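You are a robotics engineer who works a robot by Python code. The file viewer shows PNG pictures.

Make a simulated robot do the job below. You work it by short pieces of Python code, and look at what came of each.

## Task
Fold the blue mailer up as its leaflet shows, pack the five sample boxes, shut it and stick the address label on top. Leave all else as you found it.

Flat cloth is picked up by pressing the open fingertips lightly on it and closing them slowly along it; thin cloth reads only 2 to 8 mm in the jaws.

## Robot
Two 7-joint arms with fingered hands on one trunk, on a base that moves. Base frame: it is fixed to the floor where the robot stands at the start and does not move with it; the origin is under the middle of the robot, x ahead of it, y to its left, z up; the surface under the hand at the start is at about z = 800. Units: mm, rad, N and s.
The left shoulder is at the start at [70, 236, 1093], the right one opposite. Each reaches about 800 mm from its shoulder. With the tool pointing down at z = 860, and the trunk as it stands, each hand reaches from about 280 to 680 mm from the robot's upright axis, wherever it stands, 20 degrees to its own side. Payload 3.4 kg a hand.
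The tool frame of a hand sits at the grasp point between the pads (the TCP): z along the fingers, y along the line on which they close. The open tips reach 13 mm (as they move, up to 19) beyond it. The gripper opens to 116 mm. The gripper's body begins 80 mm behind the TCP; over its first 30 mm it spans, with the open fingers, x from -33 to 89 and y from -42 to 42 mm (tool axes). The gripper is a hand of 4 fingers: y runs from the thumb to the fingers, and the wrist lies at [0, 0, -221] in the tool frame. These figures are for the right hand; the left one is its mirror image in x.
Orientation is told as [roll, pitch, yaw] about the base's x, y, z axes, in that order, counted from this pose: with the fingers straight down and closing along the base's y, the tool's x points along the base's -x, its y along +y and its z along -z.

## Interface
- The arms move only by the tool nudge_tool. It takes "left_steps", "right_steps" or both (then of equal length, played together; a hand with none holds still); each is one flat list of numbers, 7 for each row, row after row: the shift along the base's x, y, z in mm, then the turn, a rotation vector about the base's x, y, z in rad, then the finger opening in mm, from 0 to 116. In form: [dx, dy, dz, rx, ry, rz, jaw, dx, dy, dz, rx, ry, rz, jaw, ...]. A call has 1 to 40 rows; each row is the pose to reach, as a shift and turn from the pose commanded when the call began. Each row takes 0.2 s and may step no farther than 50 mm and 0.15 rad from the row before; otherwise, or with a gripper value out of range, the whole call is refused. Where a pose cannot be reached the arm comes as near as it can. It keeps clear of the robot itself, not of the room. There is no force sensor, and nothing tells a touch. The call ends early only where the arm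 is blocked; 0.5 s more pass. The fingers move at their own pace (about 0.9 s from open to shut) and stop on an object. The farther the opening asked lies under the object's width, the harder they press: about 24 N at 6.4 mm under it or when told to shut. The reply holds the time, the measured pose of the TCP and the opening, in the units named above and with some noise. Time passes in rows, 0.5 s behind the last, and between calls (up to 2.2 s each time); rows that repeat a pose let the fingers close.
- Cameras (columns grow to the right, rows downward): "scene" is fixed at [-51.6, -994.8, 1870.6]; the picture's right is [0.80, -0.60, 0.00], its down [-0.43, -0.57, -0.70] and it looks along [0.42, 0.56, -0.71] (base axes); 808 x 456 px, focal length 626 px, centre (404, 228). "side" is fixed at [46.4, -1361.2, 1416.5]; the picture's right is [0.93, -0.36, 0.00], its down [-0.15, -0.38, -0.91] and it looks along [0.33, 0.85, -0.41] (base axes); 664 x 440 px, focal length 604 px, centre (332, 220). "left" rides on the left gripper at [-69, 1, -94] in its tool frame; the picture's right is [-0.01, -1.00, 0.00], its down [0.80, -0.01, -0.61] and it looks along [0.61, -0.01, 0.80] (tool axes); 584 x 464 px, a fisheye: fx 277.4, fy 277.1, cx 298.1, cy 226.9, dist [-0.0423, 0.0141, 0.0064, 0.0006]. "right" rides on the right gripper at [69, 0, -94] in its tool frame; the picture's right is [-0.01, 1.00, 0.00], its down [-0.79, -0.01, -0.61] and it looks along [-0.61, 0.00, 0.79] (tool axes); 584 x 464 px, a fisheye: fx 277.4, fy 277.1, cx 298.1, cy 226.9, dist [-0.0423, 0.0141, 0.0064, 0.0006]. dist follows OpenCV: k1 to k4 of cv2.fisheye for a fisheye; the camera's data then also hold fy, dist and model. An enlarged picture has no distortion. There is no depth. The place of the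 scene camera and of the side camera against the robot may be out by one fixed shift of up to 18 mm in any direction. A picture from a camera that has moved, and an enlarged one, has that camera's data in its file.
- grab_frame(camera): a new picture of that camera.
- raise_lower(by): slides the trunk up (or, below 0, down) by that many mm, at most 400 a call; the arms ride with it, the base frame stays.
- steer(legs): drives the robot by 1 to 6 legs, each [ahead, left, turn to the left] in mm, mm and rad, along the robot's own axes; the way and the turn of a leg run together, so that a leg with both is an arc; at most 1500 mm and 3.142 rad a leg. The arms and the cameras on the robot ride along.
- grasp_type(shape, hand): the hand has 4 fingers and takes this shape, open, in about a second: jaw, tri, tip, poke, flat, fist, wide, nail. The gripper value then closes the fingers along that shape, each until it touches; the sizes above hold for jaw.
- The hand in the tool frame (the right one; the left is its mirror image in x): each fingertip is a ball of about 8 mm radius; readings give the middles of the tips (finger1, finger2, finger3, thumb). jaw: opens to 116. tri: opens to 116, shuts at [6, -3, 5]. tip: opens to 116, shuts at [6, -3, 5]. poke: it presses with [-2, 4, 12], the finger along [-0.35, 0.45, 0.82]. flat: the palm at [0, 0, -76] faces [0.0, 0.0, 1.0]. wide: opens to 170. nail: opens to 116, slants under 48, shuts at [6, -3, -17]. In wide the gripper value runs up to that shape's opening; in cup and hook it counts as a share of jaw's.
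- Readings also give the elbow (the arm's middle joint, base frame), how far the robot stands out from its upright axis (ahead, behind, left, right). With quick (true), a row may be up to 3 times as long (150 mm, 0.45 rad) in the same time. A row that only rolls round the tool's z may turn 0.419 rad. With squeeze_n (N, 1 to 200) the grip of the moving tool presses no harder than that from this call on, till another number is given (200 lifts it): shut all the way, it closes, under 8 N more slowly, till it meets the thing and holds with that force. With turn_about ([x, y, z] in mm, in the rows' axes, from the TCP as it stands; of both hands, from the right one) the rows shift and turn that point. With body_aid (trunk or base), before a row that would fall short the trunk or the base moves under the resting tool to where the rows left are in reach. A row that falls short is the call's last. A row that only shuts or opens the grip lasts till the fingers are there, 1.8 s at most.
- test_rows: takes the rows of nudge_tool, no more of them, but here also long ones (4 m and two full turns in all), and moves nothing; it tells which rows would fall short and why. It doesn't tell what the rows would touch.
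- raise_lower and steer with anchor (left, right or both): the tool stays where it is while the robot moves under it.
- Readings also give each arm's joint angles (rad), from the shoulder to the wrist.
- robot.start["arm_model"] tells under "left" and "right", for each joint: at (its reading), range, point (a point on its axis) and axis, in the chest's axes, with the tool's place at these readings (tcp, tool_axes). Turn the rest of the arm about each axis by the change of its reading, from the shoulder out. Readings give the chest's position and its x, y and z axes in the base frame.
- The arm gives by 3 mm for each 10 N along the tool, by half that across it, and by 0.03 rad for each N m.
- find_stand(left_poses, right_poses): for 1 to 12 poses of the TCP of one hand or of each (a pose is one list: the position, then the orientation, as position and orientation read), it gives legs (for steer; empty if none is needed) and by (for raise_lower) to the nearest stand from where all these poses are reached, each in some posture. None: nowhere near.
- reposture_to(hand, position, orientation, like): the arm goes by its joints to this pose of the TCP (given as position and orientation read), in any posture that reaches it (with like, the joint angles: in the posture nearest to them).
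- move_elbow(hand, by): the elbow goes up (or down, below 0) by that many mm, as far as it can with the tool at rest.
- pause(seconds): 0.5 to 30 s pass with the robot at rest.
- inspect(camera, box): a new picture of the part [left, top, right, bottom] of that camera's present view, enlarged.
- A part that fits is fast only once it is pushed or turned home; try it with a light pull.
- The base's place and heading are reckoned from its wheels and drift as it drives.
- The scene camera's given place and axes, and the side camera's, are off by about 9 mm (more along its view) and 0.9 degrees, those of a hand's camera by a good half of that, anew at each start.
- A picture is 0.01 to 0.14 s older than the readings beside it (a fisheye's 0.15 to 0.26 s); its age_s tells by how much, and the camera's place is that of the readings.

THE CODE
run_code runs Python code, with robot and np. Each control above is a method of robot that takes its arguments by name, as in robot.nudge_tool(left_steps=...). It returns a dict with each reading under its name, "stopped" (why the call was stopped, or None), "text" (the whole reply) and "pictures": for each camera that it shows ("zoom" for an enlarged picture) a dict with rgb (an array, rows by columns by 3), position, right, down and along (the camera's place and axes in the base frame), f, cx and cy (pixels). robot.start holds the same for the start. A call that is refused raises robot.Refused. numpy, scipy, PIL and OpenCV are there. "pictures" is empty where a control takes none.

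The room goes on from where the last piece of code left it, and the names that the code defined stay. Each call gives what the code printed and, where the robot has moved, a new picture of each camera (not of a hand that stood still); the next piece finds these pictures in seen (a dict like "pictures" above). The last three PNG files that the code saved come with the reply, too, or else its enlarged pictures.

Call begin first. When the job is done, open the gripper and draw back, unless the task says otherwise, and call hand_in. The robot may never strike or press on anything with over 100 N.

Request:
begin()

```text
The code runs in /workdir/runs/start0.
time: 0.0
left_position: [568.7, 70.0, 1094.9]
left_orientation: [0.002, 0.003, -0.001]
left_width: 116.0
left_shape: jaw
left_fingertips: [[-19.5, 65.6, 4.6], [19.6, 66.3, 4.6], [19.0, -65.6, 5.6], [-20.0, -66.3, 5.9]]
left_joint angles: [1.927, 0.003, -1.346, 0.579, -1.555, 1.988, -0.949]
left_elbow: [322.9, 207.6, 1195.3]
right_position: [393.6, -309.3, 1064.4]
right_orientation: [0.0, 0.001, 0.001]
right_width: 116.0
right_shape: jaw
right_fingertips: [[19.1, 65.6, 4.9], [-19.5, 66.2, 5.1], [-19.3, -66.2, 5.4], [19.2, -66.8, 5.0]]
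right_joint angles: [2.0, 1.204, -1.438, 1.909, -1.223, 2.012, 2.363]
right_elbow: [182.7, -482.3, 1150.5]
trunk travel left (down, up): [-600.0, 340.0]
robot x, y, heading: [-4.7, 3.3, -0.003]
stands out: [665.0, 263.0, 292.0, 549.0]
chest position: [3.5, -1.3, 1093.8]
chest axes: [[1.0, 0.0, -0.0029], [0.0, 1.0, 0.0012], [0.0029, -0.0012, 1.0]]
at 0 s; pictures: scene, right, left, side
```

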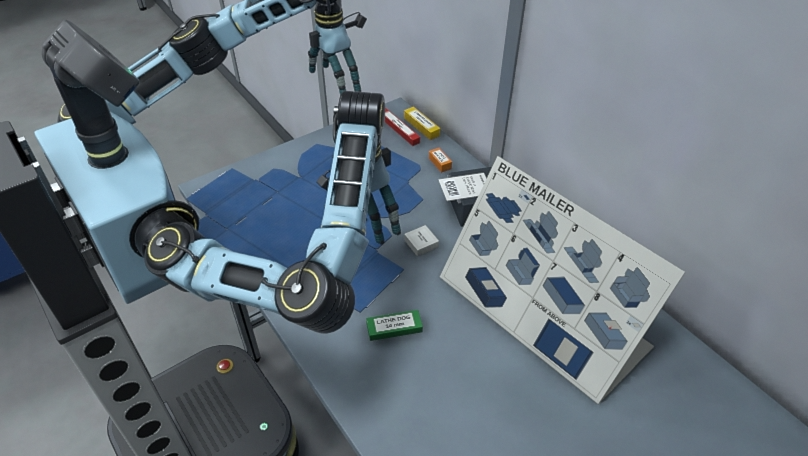

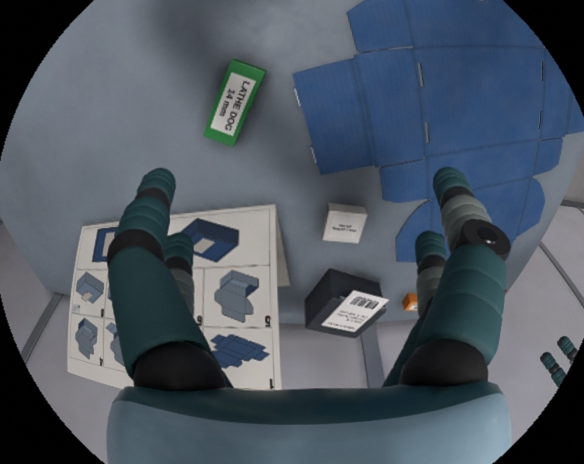

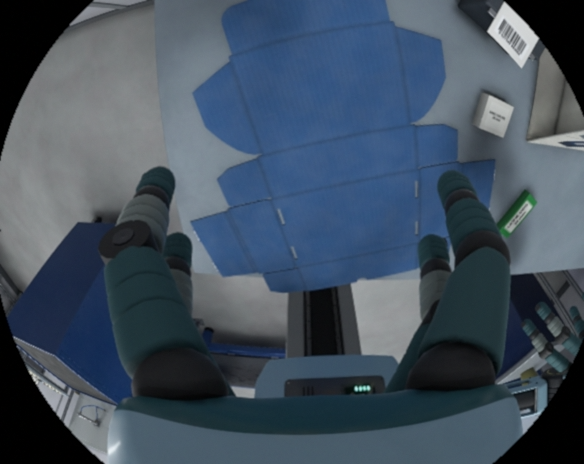

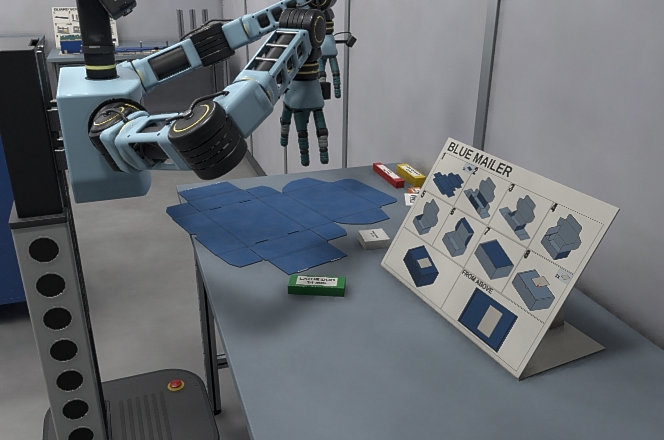

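```python
from PIL import Image
import time
def sv(p,name):
    Image.fromarray(np.asarray(p['rgb']).astype('uint8')).save(name)
r=robot.inspect(camera='scene',box=[430,150,700,410]); sv(r['pictures']['zoom'],'a.png'); print(r['text']); print(r['pictures']['zoom']['rgb'].shape)
r=robot.inspect(camera='side',box=[375,130,625,385]); sv(r['pictures']['zoom'],'b.png')
print(robot.start.keys())
print(robot.start['arm_model'])
```

```text
1.75 times; it has an f, cx and cy of its own
(456, 808, 3)
dict_keys(['stopped', 'text', 'time', 'left_position', 'left_orientation', 'left_width', 'left_shape', 'left_fingertips', 'left_joint angles', 'left_elbow', 'right_position', 'right_orientation', 'right_width', 'right_shape', 'right_fingertips', 'right_joint angles', 'right_elbow', 'trunk travel left (down, up)', 'robot x, y, heading', 'stands out', 'chest position', 'chest axes', 'pictures', 'arm_model'])
{'left': {'at': [1.92719, 0.00297, -1.34565, 0.57962, -1.55526, 1.98828, -0.95033], 'range': [[-1.15192, 2.96706], [-0.40143, 2.56563], [-2.56563, 2.56563], [0.03491, 2.51327], [-2.86234, 2.86234], [-2.00713, 2.00713], [-3.00197, 3.00197]], 'point': [[66.8, 170.5, 0.1], [66.8, 237.4, 0.0], [143.6, 237.7, 28.8], [320.7, 210.4, 102.2], [409.3, 182.2, 142.5], [562.3, 72.7, 227.0], [562.6, 72.6, 172.0]], 'axis': [[0.0, -1.0, 0.0012], [-0.3516, 0.0011, 0.9362], [-0.9362, -0.0033, -0.3516], [0.3433, -0.2243, -0.912], [-0.7417, 0.5309, -0.4098], [0.5814, 0.8136, 0.0017], [-0.0048, 0.0013, 1.0]], 'slides': [False, False, False, False, False, False, False], 'tcp': [563.4, 72.4, 5.6], 'tool_axes': [[-1.0, 0.0, -0.0048], [0.0, 1.0, -0.0013], [0.0048, -0.0013, -1.0]]}, 'right': {'at': [2.00102, 1.20463, -1.43867, 1.90904, -1.22417, 2.01167, 2.3637], 'range': [[-1.15192, 2.96706], [-0.40143, 2.56563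], [-2.56563, 2.56563], [0.03491, 2.51327], [-2.86234, 2.86234], [-2.00713, 2.00713], [-3.00197, 3.00197]], 'point': [[66.8, -167.9, 0.5], [66.8, -234.8, 0.6], [93.5, -311.4, 13.0], [178.2, -479.9, 56.5], [255.9, -439.1, 107.1], [386.4, -306.0, 195.5], [386.7, -306.1, 140.5]], 'axis': [[0.0, -1.0, 0.0012], [0.4197, -0.0011, -0.9077], [0.3249, -0.9335, 0.1514], [-0.5277, -0.0461, 0.8482], [0.6326, 0.6451, 0.4286], [-0.7125, 0.7017, -0.0045], [0.0048, -0.0016, -1.0]], 'slides': [False, False, False, False, False, False, False], 'tcp': [387.5, -306.3, -25.9], 'tool_axes': [[-1.0, -0.0001, -0.0048], [-0.0001, 1.0, -0.0016], [0.0048, -0.0016, -1.0]]}}
at 0 s; pictures: a.png, b.png
```

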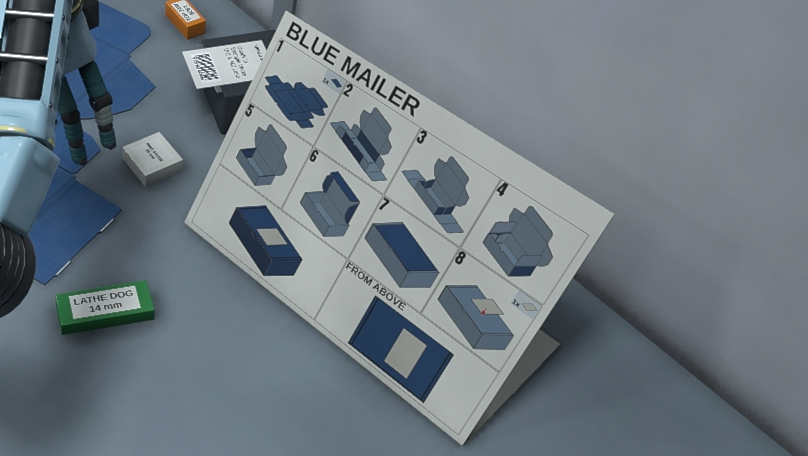

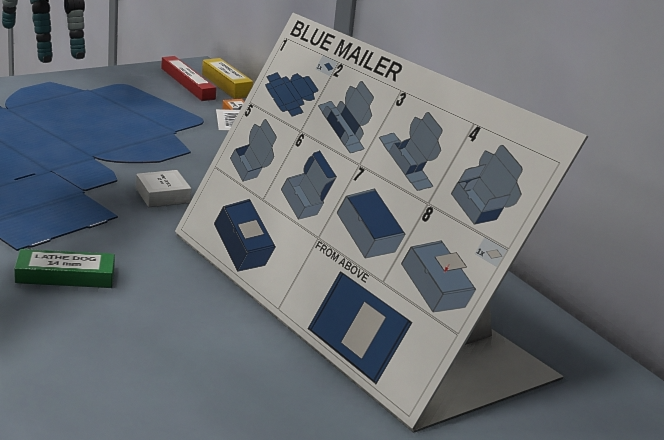

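```python
def zoom(cam,box,name=None):
    r=robot.inspect(camera=cam,box=box); p=r['pictures']['zoom']
    if name: sv(p,name)
    return p
zoom('scene',[470,170,590,250],'a.png')
zoom('scene',[550,215,670,320],'b.png')
zoom('scene',[455,215,575,315],'c.png')
```

```text
at 0 s; pictures: a.png, b.png, c.png
```

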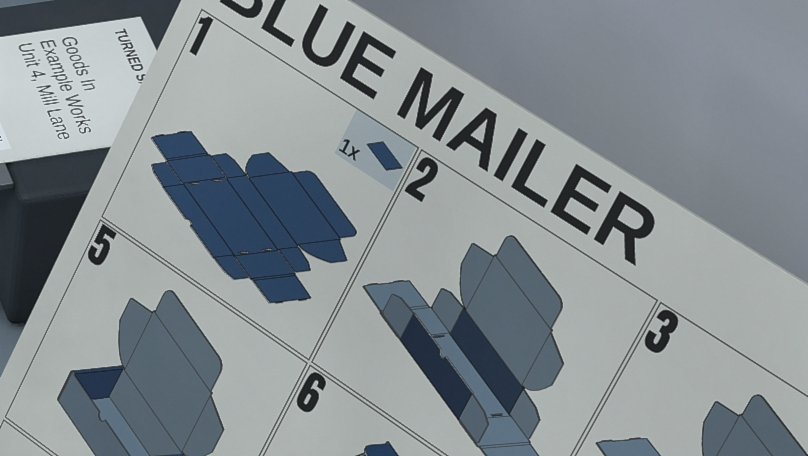

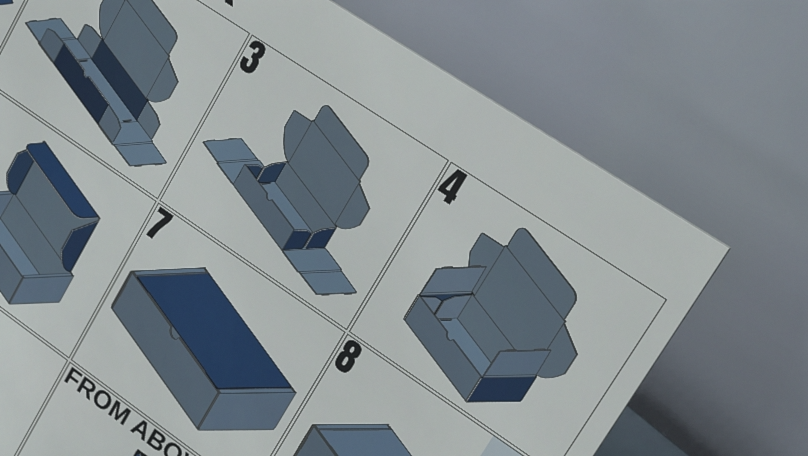

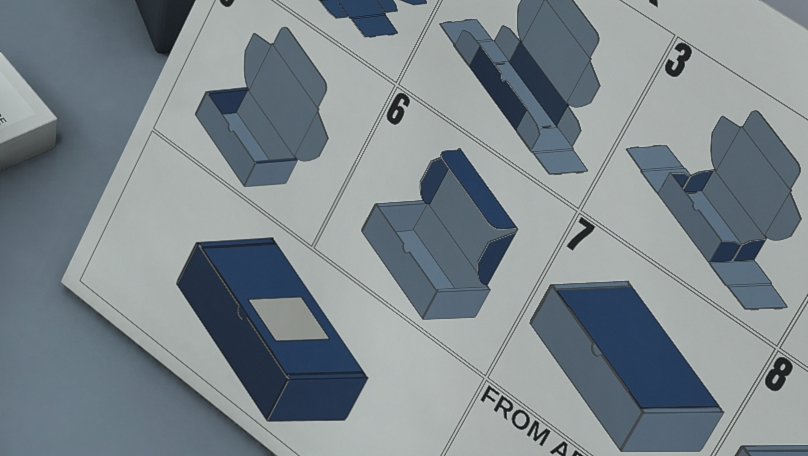

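```python
zoom('side',[420,150,545,250],'a.png')
zoom('side',[485,185,600,275],'b.png')
zoom('side',[400,195,520,290],'c.png')
```

```text
at 0 s; pictures: a.png, b.png, c.png
```

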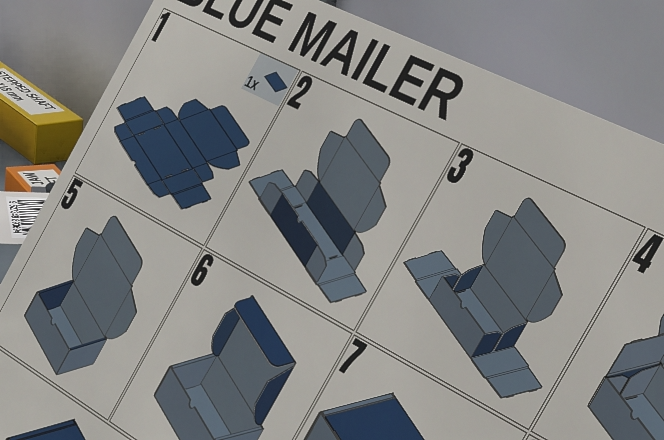

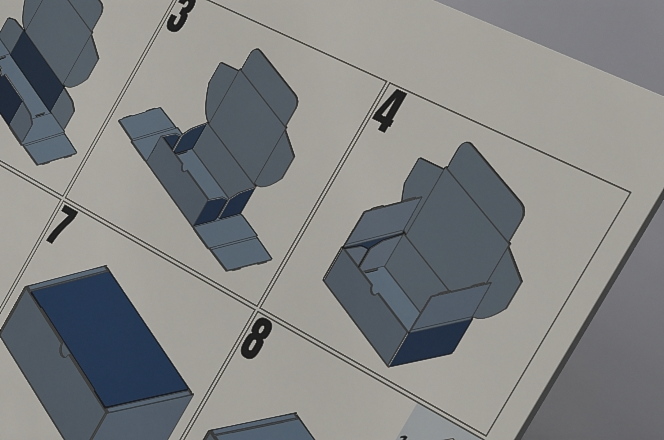

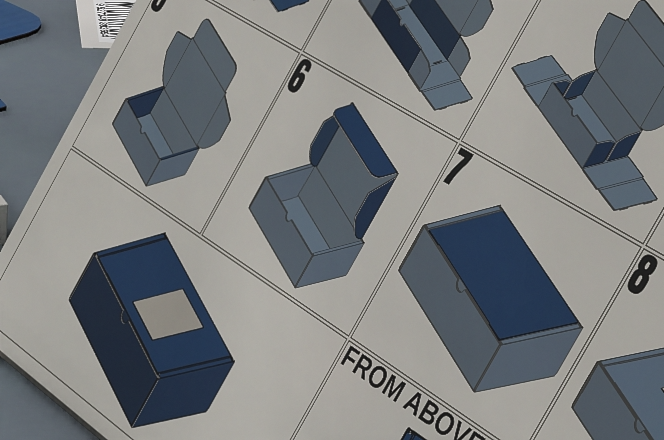

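```python
zoom('scene',[520,290,660,400],'a.png')
zoom('scene',[375,95,505,225],'b.png')
zoom('side',[490,250,590,325],'c.png')
print({k:(v if k!='rgb' else v.shape) for k,v in robot.start['pictures']['left'].items()})
```

```text
{'position': array([ 639.8,   70. , 1191.1]), 'right': array([ 8.3e-03, -1.0e+00, -1.0e-04]), 'down': array([-0.7943, -0.0066,  0.6076]), 'along': array([-0.6075, -0.005 , -0.7943]), 'f': 277.4, 'cx': 298.1, 'cy': 226.9, 'fy': 277.1, 'dist': array([-0.0423,  0.0141,  0.0064,  0.0006]), 'model': 'fisheye', 'age_s': 0.215, 'rgb': (464, 584, 3)}
at 0 s; pictures: a.png, b.png, c.png
```

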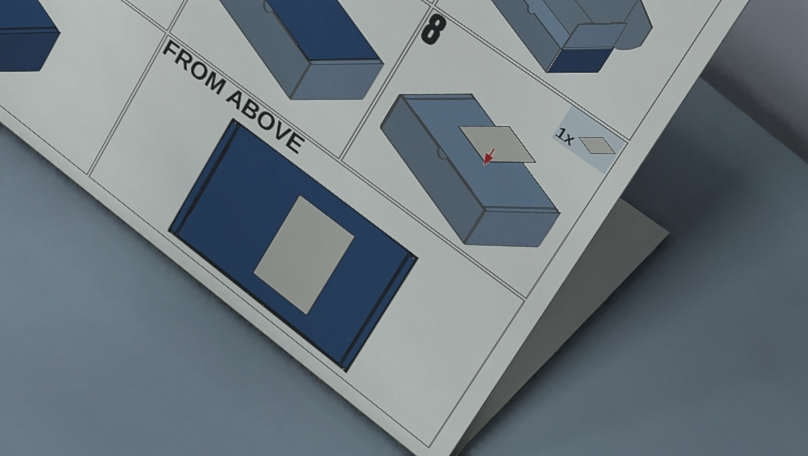

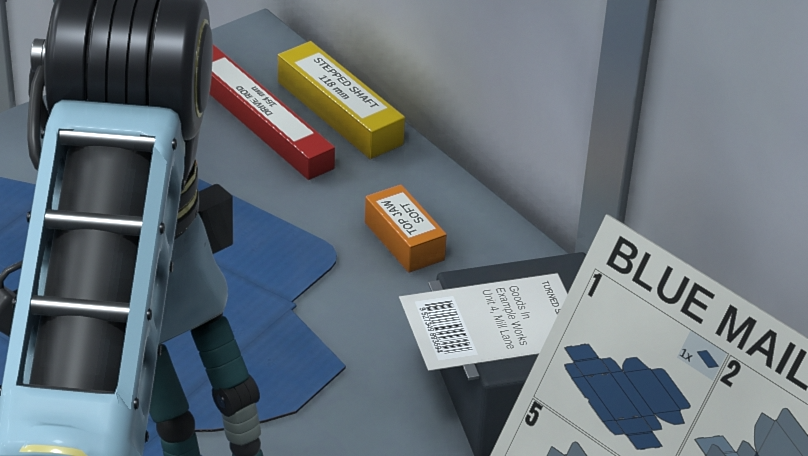

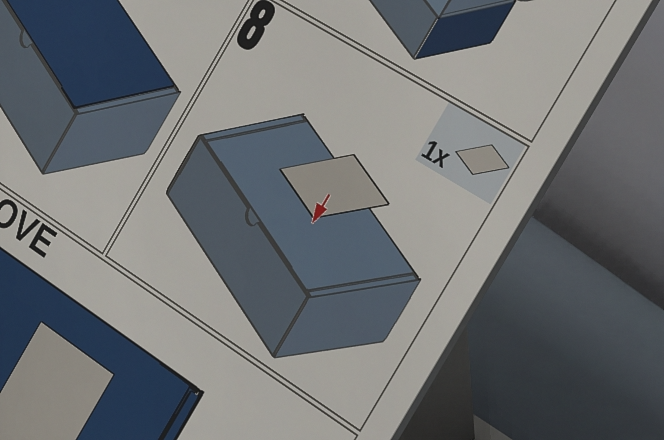

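```python
import cv2
from scipy.spatial.transform import Rotation as Rot
def cam_R(p): return np.array([p['right'],p['down'],p['along']],float)
def proj(p,P):
    P=np.asarray(P,float); sh=P.shape[:-1]
    Q=(P.reshape(-1,3)-np.asarray(p['position']))@cam_R(p).T
    f=p['f']; fy=p.get('fy',f)
    if p.get('model')=='fisheye':
        r=np.hypot(Q[:,0],Q[:,1]); th=np.arctan2(r,Q[:,2]); k=p['dist']
        td=th*(1+k[0]*th**2+k[1]*th**4+k[2]*th**6+k[3]*th**8)
        s=td/np.maximum(r,1e-9); u=f*Q[:,0]*s+p['cx']; v=fy*Q[:,1]*s+p['cy']
        u[th>1.45]=-1e4
    else:
        z=np.where(Q[:,2]>1,Q[:,2],1e-3)
        u=f*Q[:,0]/z+p['cx']; v=fy*Q[:,1]/z+p['cy']
    return np.stack([u,v],-1).reshape(sh+(2,))
def ray(p,uv):
    f=p['f']; fy=p.get('fy',f)
    x=(uv[0]-p['cx'])/f; y=(uv[1]-p['cy'])/fy
    if p.get('model')=='fisheye':
        td=np.hypot(x,y); th=td; k=p['dist']
        for i in range(20): th=td/(1+k[0]*th**2+k[1]*th**4+k[2]*th**6+k[3]*th**8)
        s=np.sin(th)/max(td,1e-9); d=np.array([x*s,y*s,np.cos(th)])
    else: d=np.array([x,y,1.]); d/=np.linalg.norm(d)
    return cam_R(p).T@d
def onz(p,uv,z=800):
    d=ray(p,uv); o=np.asarray(p['position'],float); return o+d*(z-o[2])/d[2]
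def tri(*obs):
    A=np.zeros((3,3)); b=np.zeros(3); L=[]
    for p,uv in obs:
        d=ray(p,uv); o=np.asarray(p['position'],float); M=np.eye(3)-np.outer(d,d); A+=M; b+=M@o; L.append((M,o))
    X=np.linalg.solve(A,b); return X,[round(float(np.linalg.norm(M@(X-o))),1) for M,o in L]
def ortho(p,x0,x1,y0,y1,z=800,s=1.0,name=None,grid=50,gain=1.0):
    # picture: up=+x, left=+y
    xs=np.arange(x1,x0,-1/s); ys=np.arange(y1,y0,-1/s)
    X,Y=np.meshgrid(xs,ys,indexing='ij'); uv=proj(p,np.stack([X,Y,np.full_like(X,z)],-1)).astype('float32')
    im=cv2.remap(np.asarray(p['rgb']).astype('uint8'),uv[...,0],uv[...,1],cv2.INTER_CUBIC)
    im=np.clip(im*float(gain),0,255).astype('uint8')
    if grid:
        ov=im.copy()
        for x in range(int(np.ceil(x0/grid)*grid),int(x1)+1,grid):
            r=int(round((x1-x)*s)); cv2.line(ov,(0,r),(im.shape[1],r),(255,255,0),1)
        for y in range(int(np.ceil(y0/grid)*grid),int(y1)+1,grid):
            c=int(round((y1-y)*s)); cv2.line(ov,(c,0),(c,im.shape[0]),(255,255,0),1)
        im=cv2.addWeighted(ov,0.25,im,0.75,0)
        for x in range(int(np.ceil(x0/grid)*grid),int(x1)+1,grid):
            r=int(round((x1-x)*s)); cv2.putText(im,str(x),(2,r-2),0,0.4,(255,255,0),1)
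        for y in range(int(np.ceil(y0/grid)*grid),int(y1)+1,grid):
            c=int(round((y1-y)*s)); cv2.putText(im,str(y),(c+2,12),0,0.4,(255,255,0),1)
    if name: Image.fromarray(im).save(name)
    return im
P0=robot.start['pictures']
ortho(P0['left'],150,950,-550,450,name='a.png',gain=1.3)
ortho(P0['right'],150,950,-550,450,name='b.png',gain=1.3)
ortho(P0['scene'],150,950,-550,450,name='c.png',gain=1.3)
```

```text
at 0 s; pictures: a.png, b.png, c.png
```

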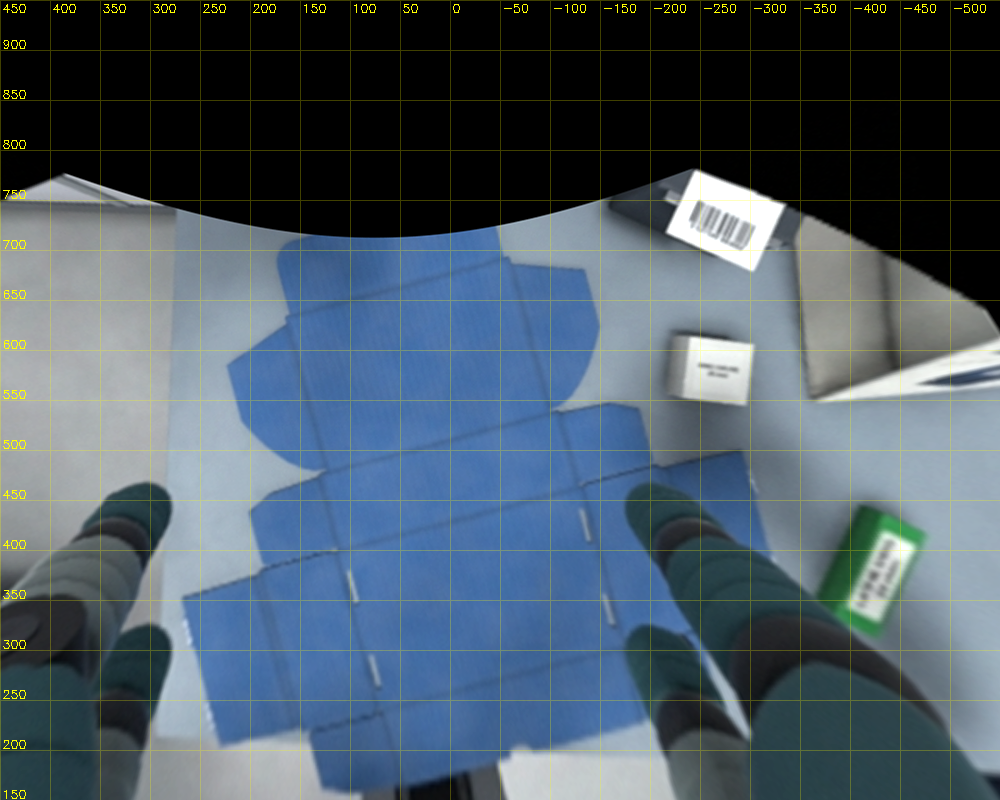

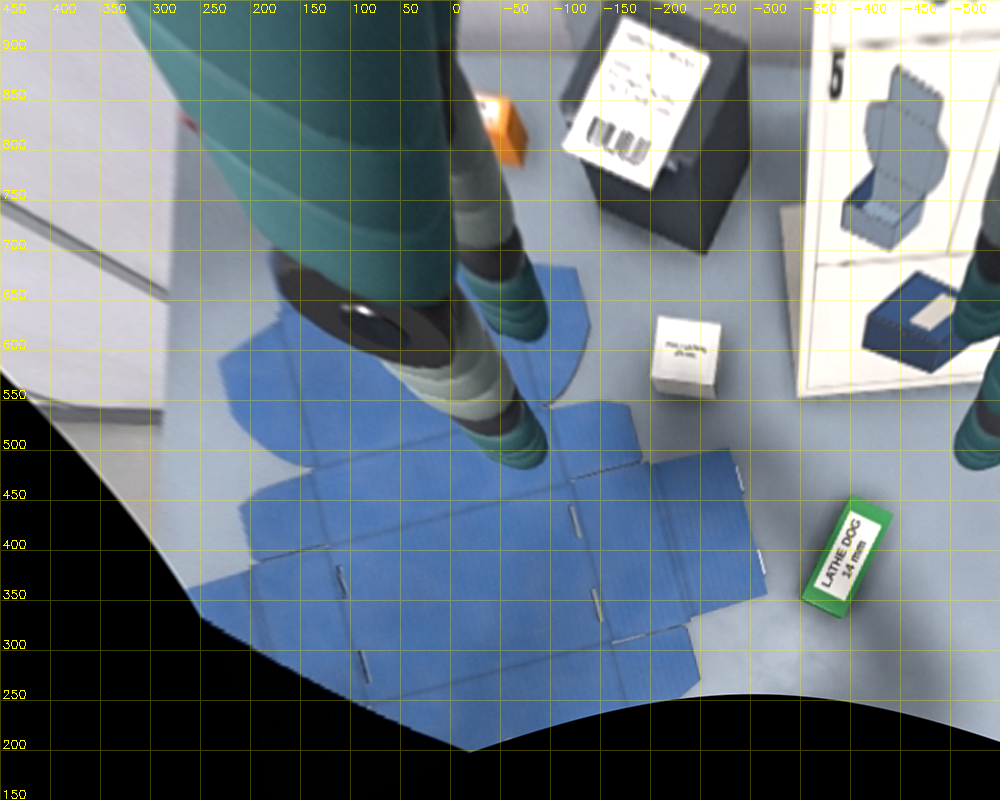

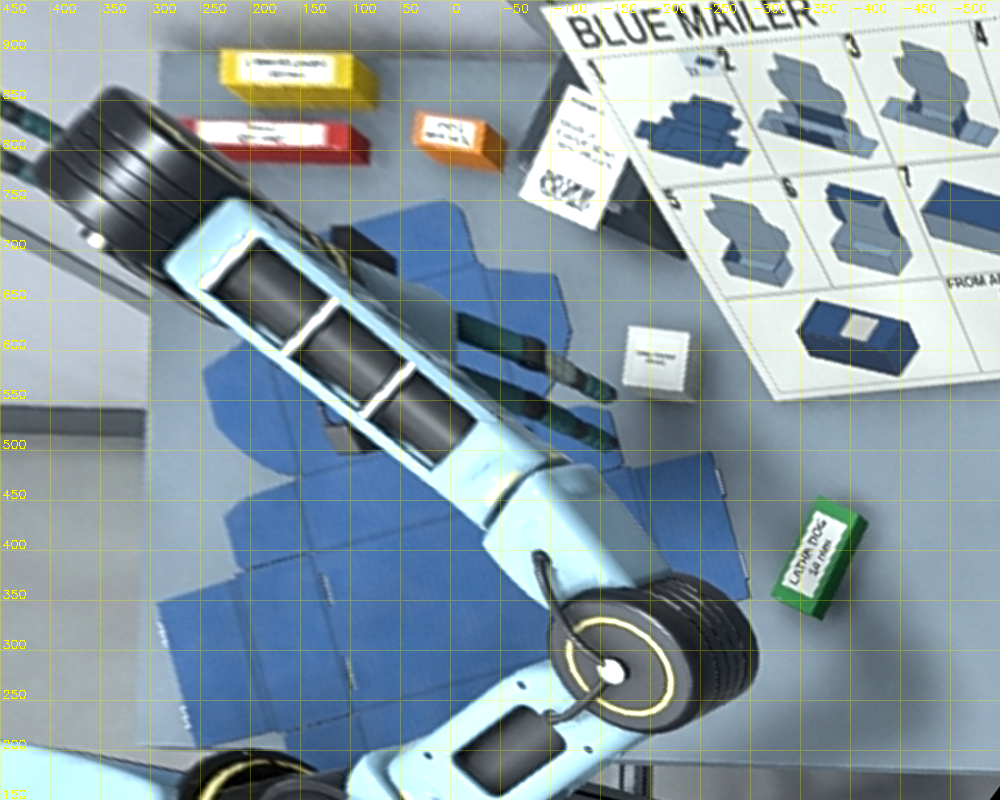

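```python
zL1=zoom('left',[180,160,360,300],'a.png')
zL2=zoom('right',[280,30,460,200],'b.png')
zL3=zoom('left',[170,0,500,300],'c.png')
print({k:(v if k!='rgb' else v.shape) for k,v in zL1.items()})
```

```text
{'position': array([ 639.8,   70. , 1191.1]), 'right': array([ 8.3e-03, -1.0e+00, -1.0e-04]), 'down': array([-0.7943, -0.0066,  0.6076]), 'along': array([-0.6075, -0.005 , -0.7943]), 'f': 829.4, 'cx': 390.1, 'cy': 281.1, 'age_s': 0.215, 'rgb': (584, 584, 3)}
at 0 s; pictures: a.png, b.png, c.png
```

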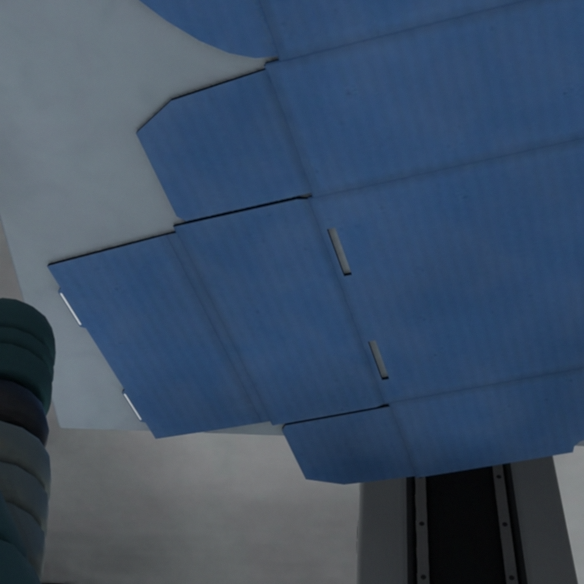

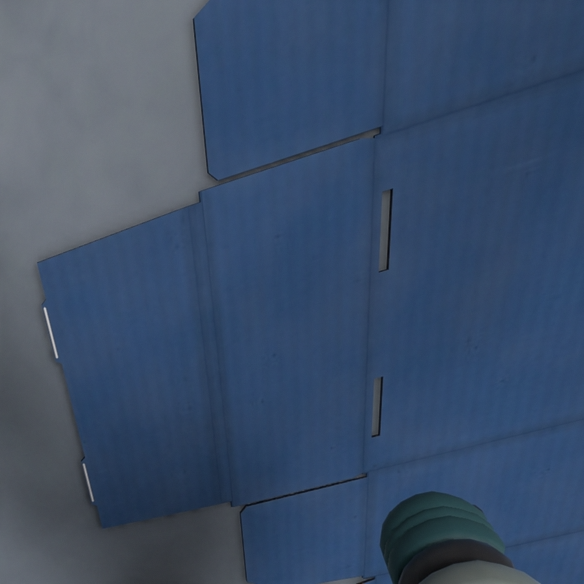

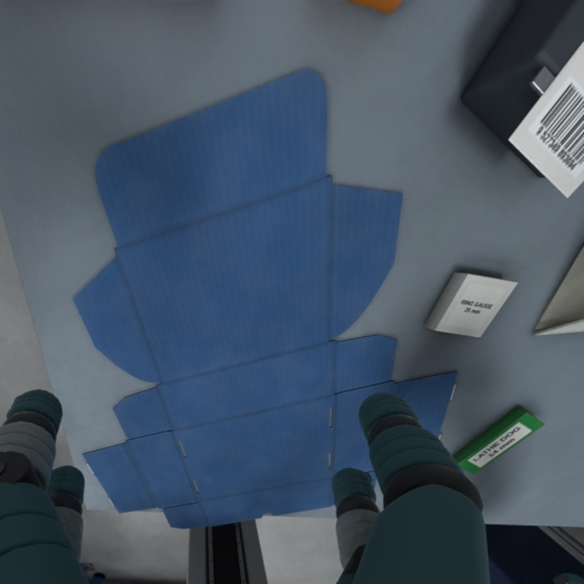

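```python
R0=np.diag([-1.,1,-1])
def rpy2R(o): return Rot.from_euler('xyz',o).as_matrix()@R0
def R2rpy(R): return Rot.from_matrix(R@R0.T).as_euler('xyz')
def Rx(a): return Rot.from_rotvec([np.radians(a),0,0]).as_matrix()
def Ry(a): return Rot.from_rotvec([0,np.radians(a),0]).as_matrix()
def Rz(a): return Rot.from_rotvec([0,0,np.radians(a)]).as_matrix()
def Rax(ax,a): ax=np.asarray(ax,float); return Rot.from_rotvec(ax/np.linalg.norm(ax)*np.radians(a)).as_matrix()
A=lambda *a: np.array(a if len(a)>1 else a[0],float)
S={'last':robot.start}
CMD={h:[A(robot.start[h+'_position']),rpy2R(robot.start[h+'_orientation']),116.] for h in('left','right')}
def meas(h,r=None):
    r=r or S['last']; return A(r[h+'_position']),rpy2R(r[h+'_orientation'])
def resync(h=None):
    for k in ([h] if h else ['left','right']):
        p,R=meas(k); CMD[k][0]=p; CMD[k][1]=R
def upd(r):
    if 'left_position' in r: S['last']=r
    return r
def st():
    r=S['last']
    for h in('left','right'):
        p,R=meas(h); e=p-CMD[h][0]; er=Rot.from_matrix(R@CMD[h][1].T).as_rotvec()
        print(h,np.round(p,1),'rpy',np.round(np.degrees(r[h+'_orientation']),1),'w',r[h+'_width'],'err',np.round(e,1),np.round(np.degrees(er),1),'q',np.round(r[h+'_joint angles'],2),'elb',np.round(r[h+'_elbow']))
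    print('t',r['time'],'base',r['robot x, y, heading'],'chest z',r['chest position'][2],'stopped',r['stopped'])
def fill(h,w):
    out=[]; cur=list(CMD[h])
    for x in w:
        x=list(x)+[None]*(3-len(x))
        cur=[A(x[0]) if x[0] is not None else cur[0], x[1] if x[1] is not None else cur[1], float(x[2]) if x[2] is not None else cur[2]]
        out.append(cur)
    return out
def densify(W,step,rstep):
    hs=list(W); n=max(len(W[h]) for h in hs)
    for h in hs: W[h]=W[h]+[W[h][-1]]*(n-len(W[h]))
    out={h:[] for h in hs}; prev={h:CMD[h] for h in hs}
    for i in range(n):
        k=1
        for h in hs:
            d=np.linalg.norm(W[h][i][0]-prev[h][0]); a=np.linalg.norm(Rot.from_matrix(W[h][i][1]@prev[h][1].T).as_rotvec())
            k=max(k,int(np.ceil(d/step-1e-6)),int(np.ceil(a/rstep-1e-6)))
        for h in hs:
            rv=Rot.from_matrix(W[h][i][1]@prev[h][1].T).as_rotvec()
            for j in range(1,k+1):
                t=j/k
                out[h].append([prev[h][0]*(1-t)+W[h][i][0]*t,Rot.from_rotvec(rv*t).as_matrix()@prev[h][1],prev[h][2]*(1-t)+W[h][i][2]*t])
            prev[h]=W[h][i]
    return out
def rows_of(h,seq):
    o=[]
    for p,R,j in seq: o+=list(p-CMD[h][0])+list(Rot.from_matrix(R@CMD[h][1].T).as_rotvec())+[j]
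    return [float(round(x,5)) for x in o]
def go(left=None,right=None,step=35,rstep=0.12,**kw):
    W={h:fill(h,w) for h,w in(('left',left),('right',right)) if w}
    D=densify(W,step,rstep); n=len(next(iter(D.values())))
    for i in range(0,n,40):
        r=upd(robot.nudge_tool(**{h+'_steps':rows_of(h,D[h][i:i+40]) for h in D},**kw))
        if r['stopped']:
            print('STOPPED',r['stopped']); print(r['text'][:600])
            for h in D: resync(h); CMD[h][2]=D[h][min(i+39,n-1)][2]
            return False
        for h in D: CMD[h]=list(D[h][min(i+39,n-1)])
    return True
def test(left=None,right=None):
    W={h:fill(h,w) for h,w in(('left',left),('right',right)) if w}
    r=robot.test_rows(**{h+'_steps':rows_of(h,W[h]) for h in W}); print(r['text']); return r
def grab(c):
    r=robot.grab_frame(camera=c); upd(r); return r['pictures'][c]
def dz(h,d,**kw): return go(**{h:[(CMD[h][0]+A(d),)]},**kw)
r=upd(robot.steer(legs=[[-150,0,0]])); print(r['text']); resync(); st()
```

```text
time: 2.1
left_position: [418.7, 68.7, 1094.0]
left_orientation: [0.002, 0.004, -0.003]
left_width: 116.0
left_shape: jaw
left_fingertips: [[-19.5, 65.6, 4.6], [19.6, 66.3, 4.6], [19.0, -65.6, 5.6], [-20.0, -66.3, 5.9]]
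left_joint angles: [1.927, 0.002, -1.346, 0.578, -1.555, 1.99, -0.951]
left_elbow: [172.5, 205.8, 1196.1]
right_position: [242.5, -309.4, 1064.1]
right_orientation: [0.002, 0.003, -0.001]
right_width: 116.0
right_shape: jaw
right_fingertips: [[19.1, 65.6, 4.9], [-19.5, 66.2, 5.1], [-19.3, -66.2, 5.4], [19.2, -66.8, 5.0]]
right_joint angles: [2.0, 1.204, -1.438, 1.908, -1.223, 2.012, 2.363]
right_elbow: [30.9, -483.7, 1150.7]
trunk travel left (down, up): [-600.0, 340.0]
robot x, y, heading: [-150.8, -5.7, -0.002]
stands out: [666.0, 263.0, 292.0, 549.0]
chest position: [-148.5, -1.7, 1093.2]
chest axes: [[1.0, -0.0012, -0.0035], [0.0012, 1.0, 0.0013], [0.0035, -0.0013, 1.0]]
left [ 418.7   68.7 1094. ] rpy [ 0.1  0.2 -0.2] w 116.0 err [0. 0. 0.] [0. 0. 0.] q [ 1.93  0.   -1.35  0.58 -1.56  1.99 -0.95] elb [ 172.  206. 1196.]
right [ 242.5 -309.4 1064.1] rpy [ 0.1  0.2 -0.1] w 116.0 err [0. 0. 0.] [0. 0. 0.] q [ 2.    1.2  -1.44  1.91 -1.22  2.01  2.36] elb [  31. -484. 1151.]
t 2.1 base [-150.8, -5.7, -0.002] chest z 1093.2 stopped None
at 2 s; pictures: scene, right, left, side
```

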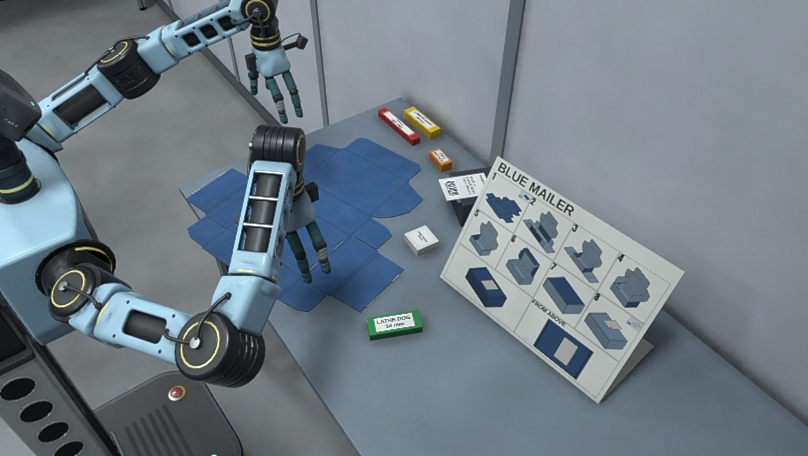

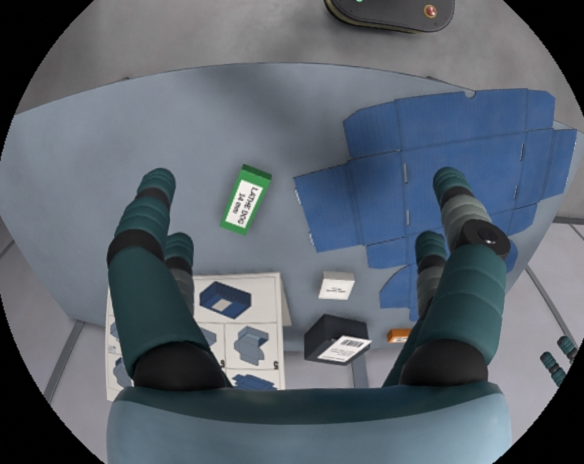

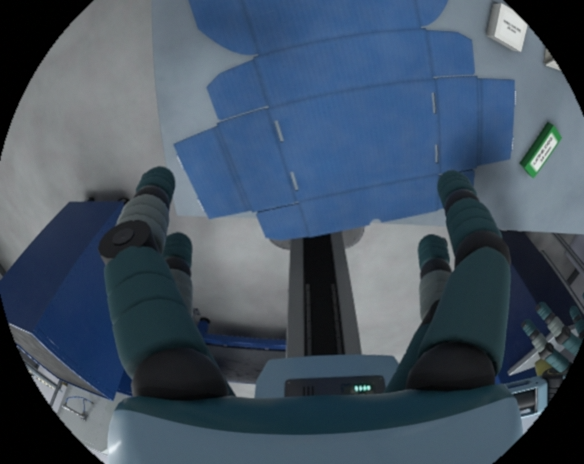

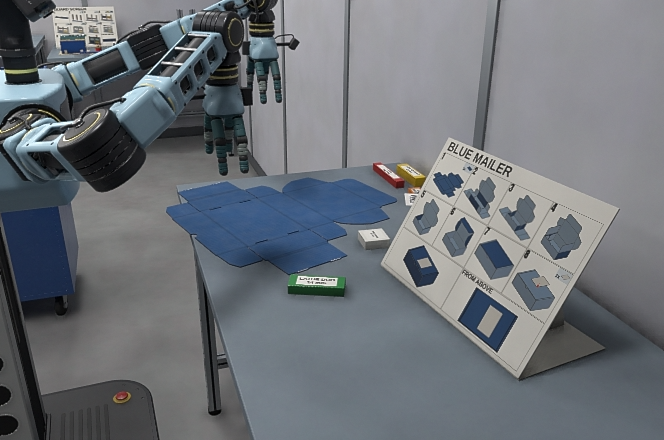

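```python
AM=robot.start['arm_model']
from scipy.optimize import least_squares
def chest(r=None):
    r=r or S['last']; return A(r['chest position']),np.array(r['chest axes']).T
def fk(h,q,ch=None,full=False):
    m=AM[h]; R=np.eye(3); t=np.zeros(3); pts=[]; axs=[]
    for i in range(7):
        p=A(m['point'][i]); a=A(m['axis'][i]); a=a/np.linalg.norm(a)
        pts.append(R@p+t); axs.append(R@a)
        th=q[i]-m['at'][i]; K=np.array([[0,-a[2],a[1]],[a[2],0,-a[0]],[-a[1],a[0],0]]); Ri=np.eye(3)+np.sin(th)*K+(1-np.cos(th))*K@K
        t=R@(p-Ri@p)+t; R=R@Ri
    c,C=ch or chest()
    P=C@(R@A(m['tcp'])+t)+c; RR=C@R@np.array(m['tool_axes']).T
    if full: return P,RR,np.array([C@x+c for x in pts]),np.array([C@x for x in axs])
    return P,RR
def ik(h,P,R,q0=None,ch=None,it=60,margin=0.03):
    q=A(S['last'][h+'_joint angles']) if q0 is None else A(q0).copy(); rg=np.array(AM[h]['range']); lo=rg[:,0]+margin; hi=rg[:,1]-margin
    q=np.clip(q,lo,hi)
    for k in range(it):
        p,r,pts,axs=fk(h,q,ch,True)
        e=np.r_[(P-p)/200,Rot.from_matrix(R@r.T).as_rotvec()]
        if np.linalg.norm(e)<1e-3: break
        J=np.vstack([np.cross(axs,p-pts).T/200,axs.T]); w=np.ones(7)
        for _ in range(3):
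            Jw=J*w; dq=w*(Jw.T@np.linalg.solve(Jw@Jw.T+2e-3*np.eye(6),e))
            bad=((q<=lo+1e-6)&(dq<0))|((q>=hi-1e-6)&(dq>0))
            if not bad.any(): break
            w[bad]=0
        n=np.abs(dq).max()
        if n>0.3: dq*=0.3/n
        q=np.clip(q+dq,lo,hi)
    return q,float(np.linalg.norm(e))
for h in('left','right'):
    p,R=fk(h,S['last'][h+'_joint angles']); print(p-meas(h)[0])
VL=[];VR=[]
go(left=[((400,0,1040),Ry(0)@R0)],right=[((250,-330,1040),R0)]); st()
VL.append((grab('left'),meas('left')))
test(left=[((400,0,1040),Rz(-45)@Ry(-20)@R0)])
test(left=[((400,0,1040),Rz(45)@Ry(-20)@R0)])
test(left=[((400,0,1040),Rz(90)@Ry(-20)@R0)])
```

```text
[-3.99457687  1.40690605  2.7058452 ]
[-3.9896584   1.15605792  1.40661949]
left [ 397.9    2.4 1040.4] rpy [ 0.1  0.2 -0.2] w 116.0 err [-2.1  2.4  0.4] [ 0.1  0.2 -0.2] q [ 1.82 -0.04 -1.35  0.76 -1.54  1.89 -0.74] elb [ 181.  196. 1169.]
right [ 248.7 -328.9 1041.1] rpy [ 0.  -0.2 -0.1] w 116.0 err [-1.3  1.1  1.1] [-0.  -0.2 -0.1] q [ 1.95  1.26 -1.46  1.92 -1.29  1.97  2.29] elb [  20. -492. 1139.]
t 4.0 base [-150.8, -5.7, -0.002] chest z 1092.9 stopped None
every row is in reach
left fingertips at the last pose, as now bent (base frame): [[458.0, 34.0, 1043.0], [432.0, 59.0, 1030.0], [339.0, -35.0, 1031.0], [364.0, -60.0, 1044.0]]
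every row is in reach
left fingertips at the last pose, as now bent (base frame): [[364.0, 61.0, 1043.0], [339.0, 36.0, 1030.0], [432.0, -57.0, 1031.0], [458.0, -32.0, 1044.0]]
left hand would fall short: row 1 (row 1: the arm would meet the robot's body; short by 0.0 mm and 0.227 rad; the last pose is in reach with the trunk moved by 50.0 mm; with body_aid the robot looks for a place from which the rows are in reach)
left fingertips at the last pose, as now bent (base frame): [[331.0, 20.0, 1043.0], [331.0, -15.0, 1030.0], [463.0, -15.0, 1031.0], [463.0, 20.0, 1044.0]]
at 4 s; pictures: scene, right, left, side
```

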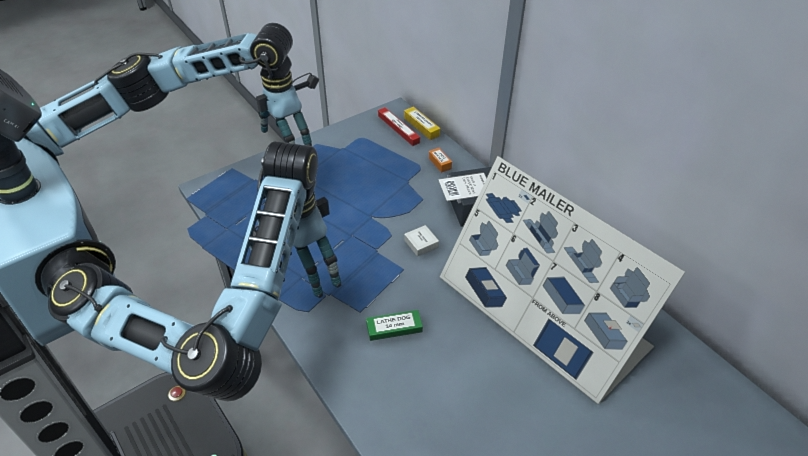

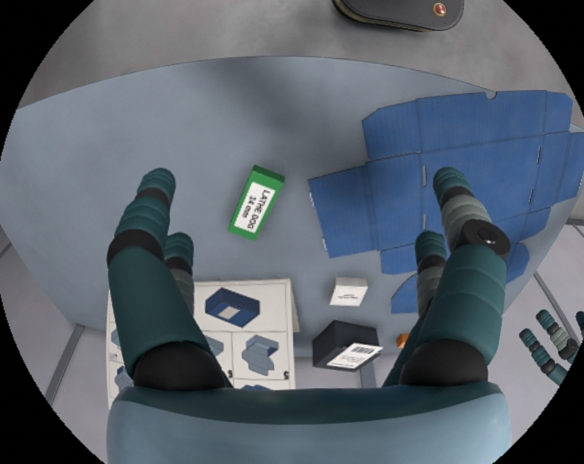

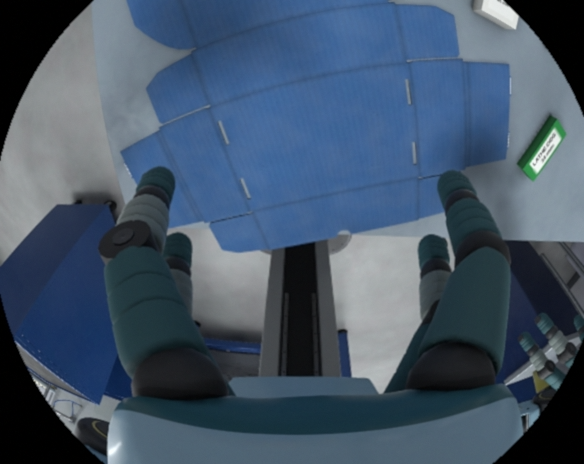

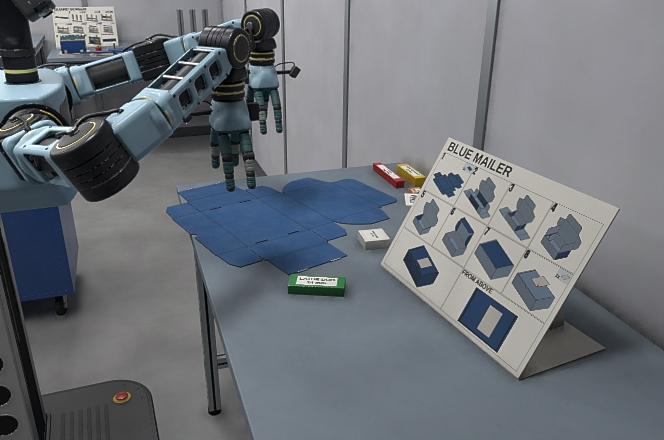

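```python
def tiles(cam,boxes=None):
    boxes=boxes or [[x,y,x+160,y+160] for y in(0,130) for x in(60,200,340)]
    return [zoom(cam,b) for b in boxes]
def mosaic(T,x0,x1,y0,y1,z=802,s=1.5):
    xs=x1-np.arange(int((x1-x0)*s))/s; ys=y1-np.arange(int((y1-y0)*s))/s
    X,Y=np.meshgrid(xs,ys,indexing='ij'); P=np.stack([X,Y,np.full_like(X,z)],-1)
    out=np.zeros(X.shape+(3,),'uint8'); best=np.zeros(X.shape)
    for p in T:
        uv=proj(p,P).astype('float32'); H,W=p['rgb'].shape[:2]
        w=np.minimum(np.minimum(uv[...,0],W-1-uv[...,0]),np.minimum(uv[...,1],H-1-uv[...,1]))
        im=cv2.remap(np.asarray(p['rgb']).astype('uint8'),uv[...,0],uv[...,1],cv2.INTER_LINEAR)
        m=w>best; out[m]=im[m]; best[m]=w[m]
    return out
V=[]
def view(h):
    T=tiles(h); V.append((h,T,meas(h))); print(h,np.round(meas(h)[0]),np.round(meas(h)[1].T@(A(T[0]['position'])-meas(h)[0]),1))
t0=time.time()
view('left')
for pose in [((420,40,1030),Rz(-45)@Ry(-20)@R0),((380,60,1000),Rz(45)@Ry(-15)@R0),((520,20,1000),Ry(-15)@R0)]:
    if go(left=[pose]): upd(robot.pause(seconds=0.5)); view('left')
st(); print(time.time()-t0)
Image.fromarray(mosaic(V[0][1],140,780,-340,310)).save('a.png')
Image.fromarray(mosaic(V[3][1],140,780,-340,310)).save('b.png')
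```

```text
left [ 398.    2. 1040.] [-70.3   0.  -94.1]
left [ 416.   42. 1032.] [-71.4   1.9 -93.6]
left [ 377.   60. 1001.] [-70.4   1.  -95.5]
left [ 504.   24. 1003.] [-69.4   0.1 -94.9]
left [ 504.    24.2 1003. ] rpy [  0.1 -15.2   4.7] w 116.0 err [-16.    4.2   3. ] [ 0.1 -0.2  4.7] q [ 1.81 -0.28 -1.61  0.18 -1.56  1.54 -1.03] elb [ 167.  132. 1152.]
right [ 247.7 -329.1 1041.6] rpy [ 0.1 -0.2 -0.1] w 116.0 err [-2.3  0.9  1.6] [ 0.1 -0.2 -0.1] q [ 1.95  1.26 -1.46  1.92 -1.29  1.97  2.29] elb [  18. -490. 1139.]
t 13.2 base [-150.8, -5.7, -0.002] chest z 1094.0 stopped None
28.043418169021606
at 13 s; pictures: scene, left, side, a.png, b.png
```

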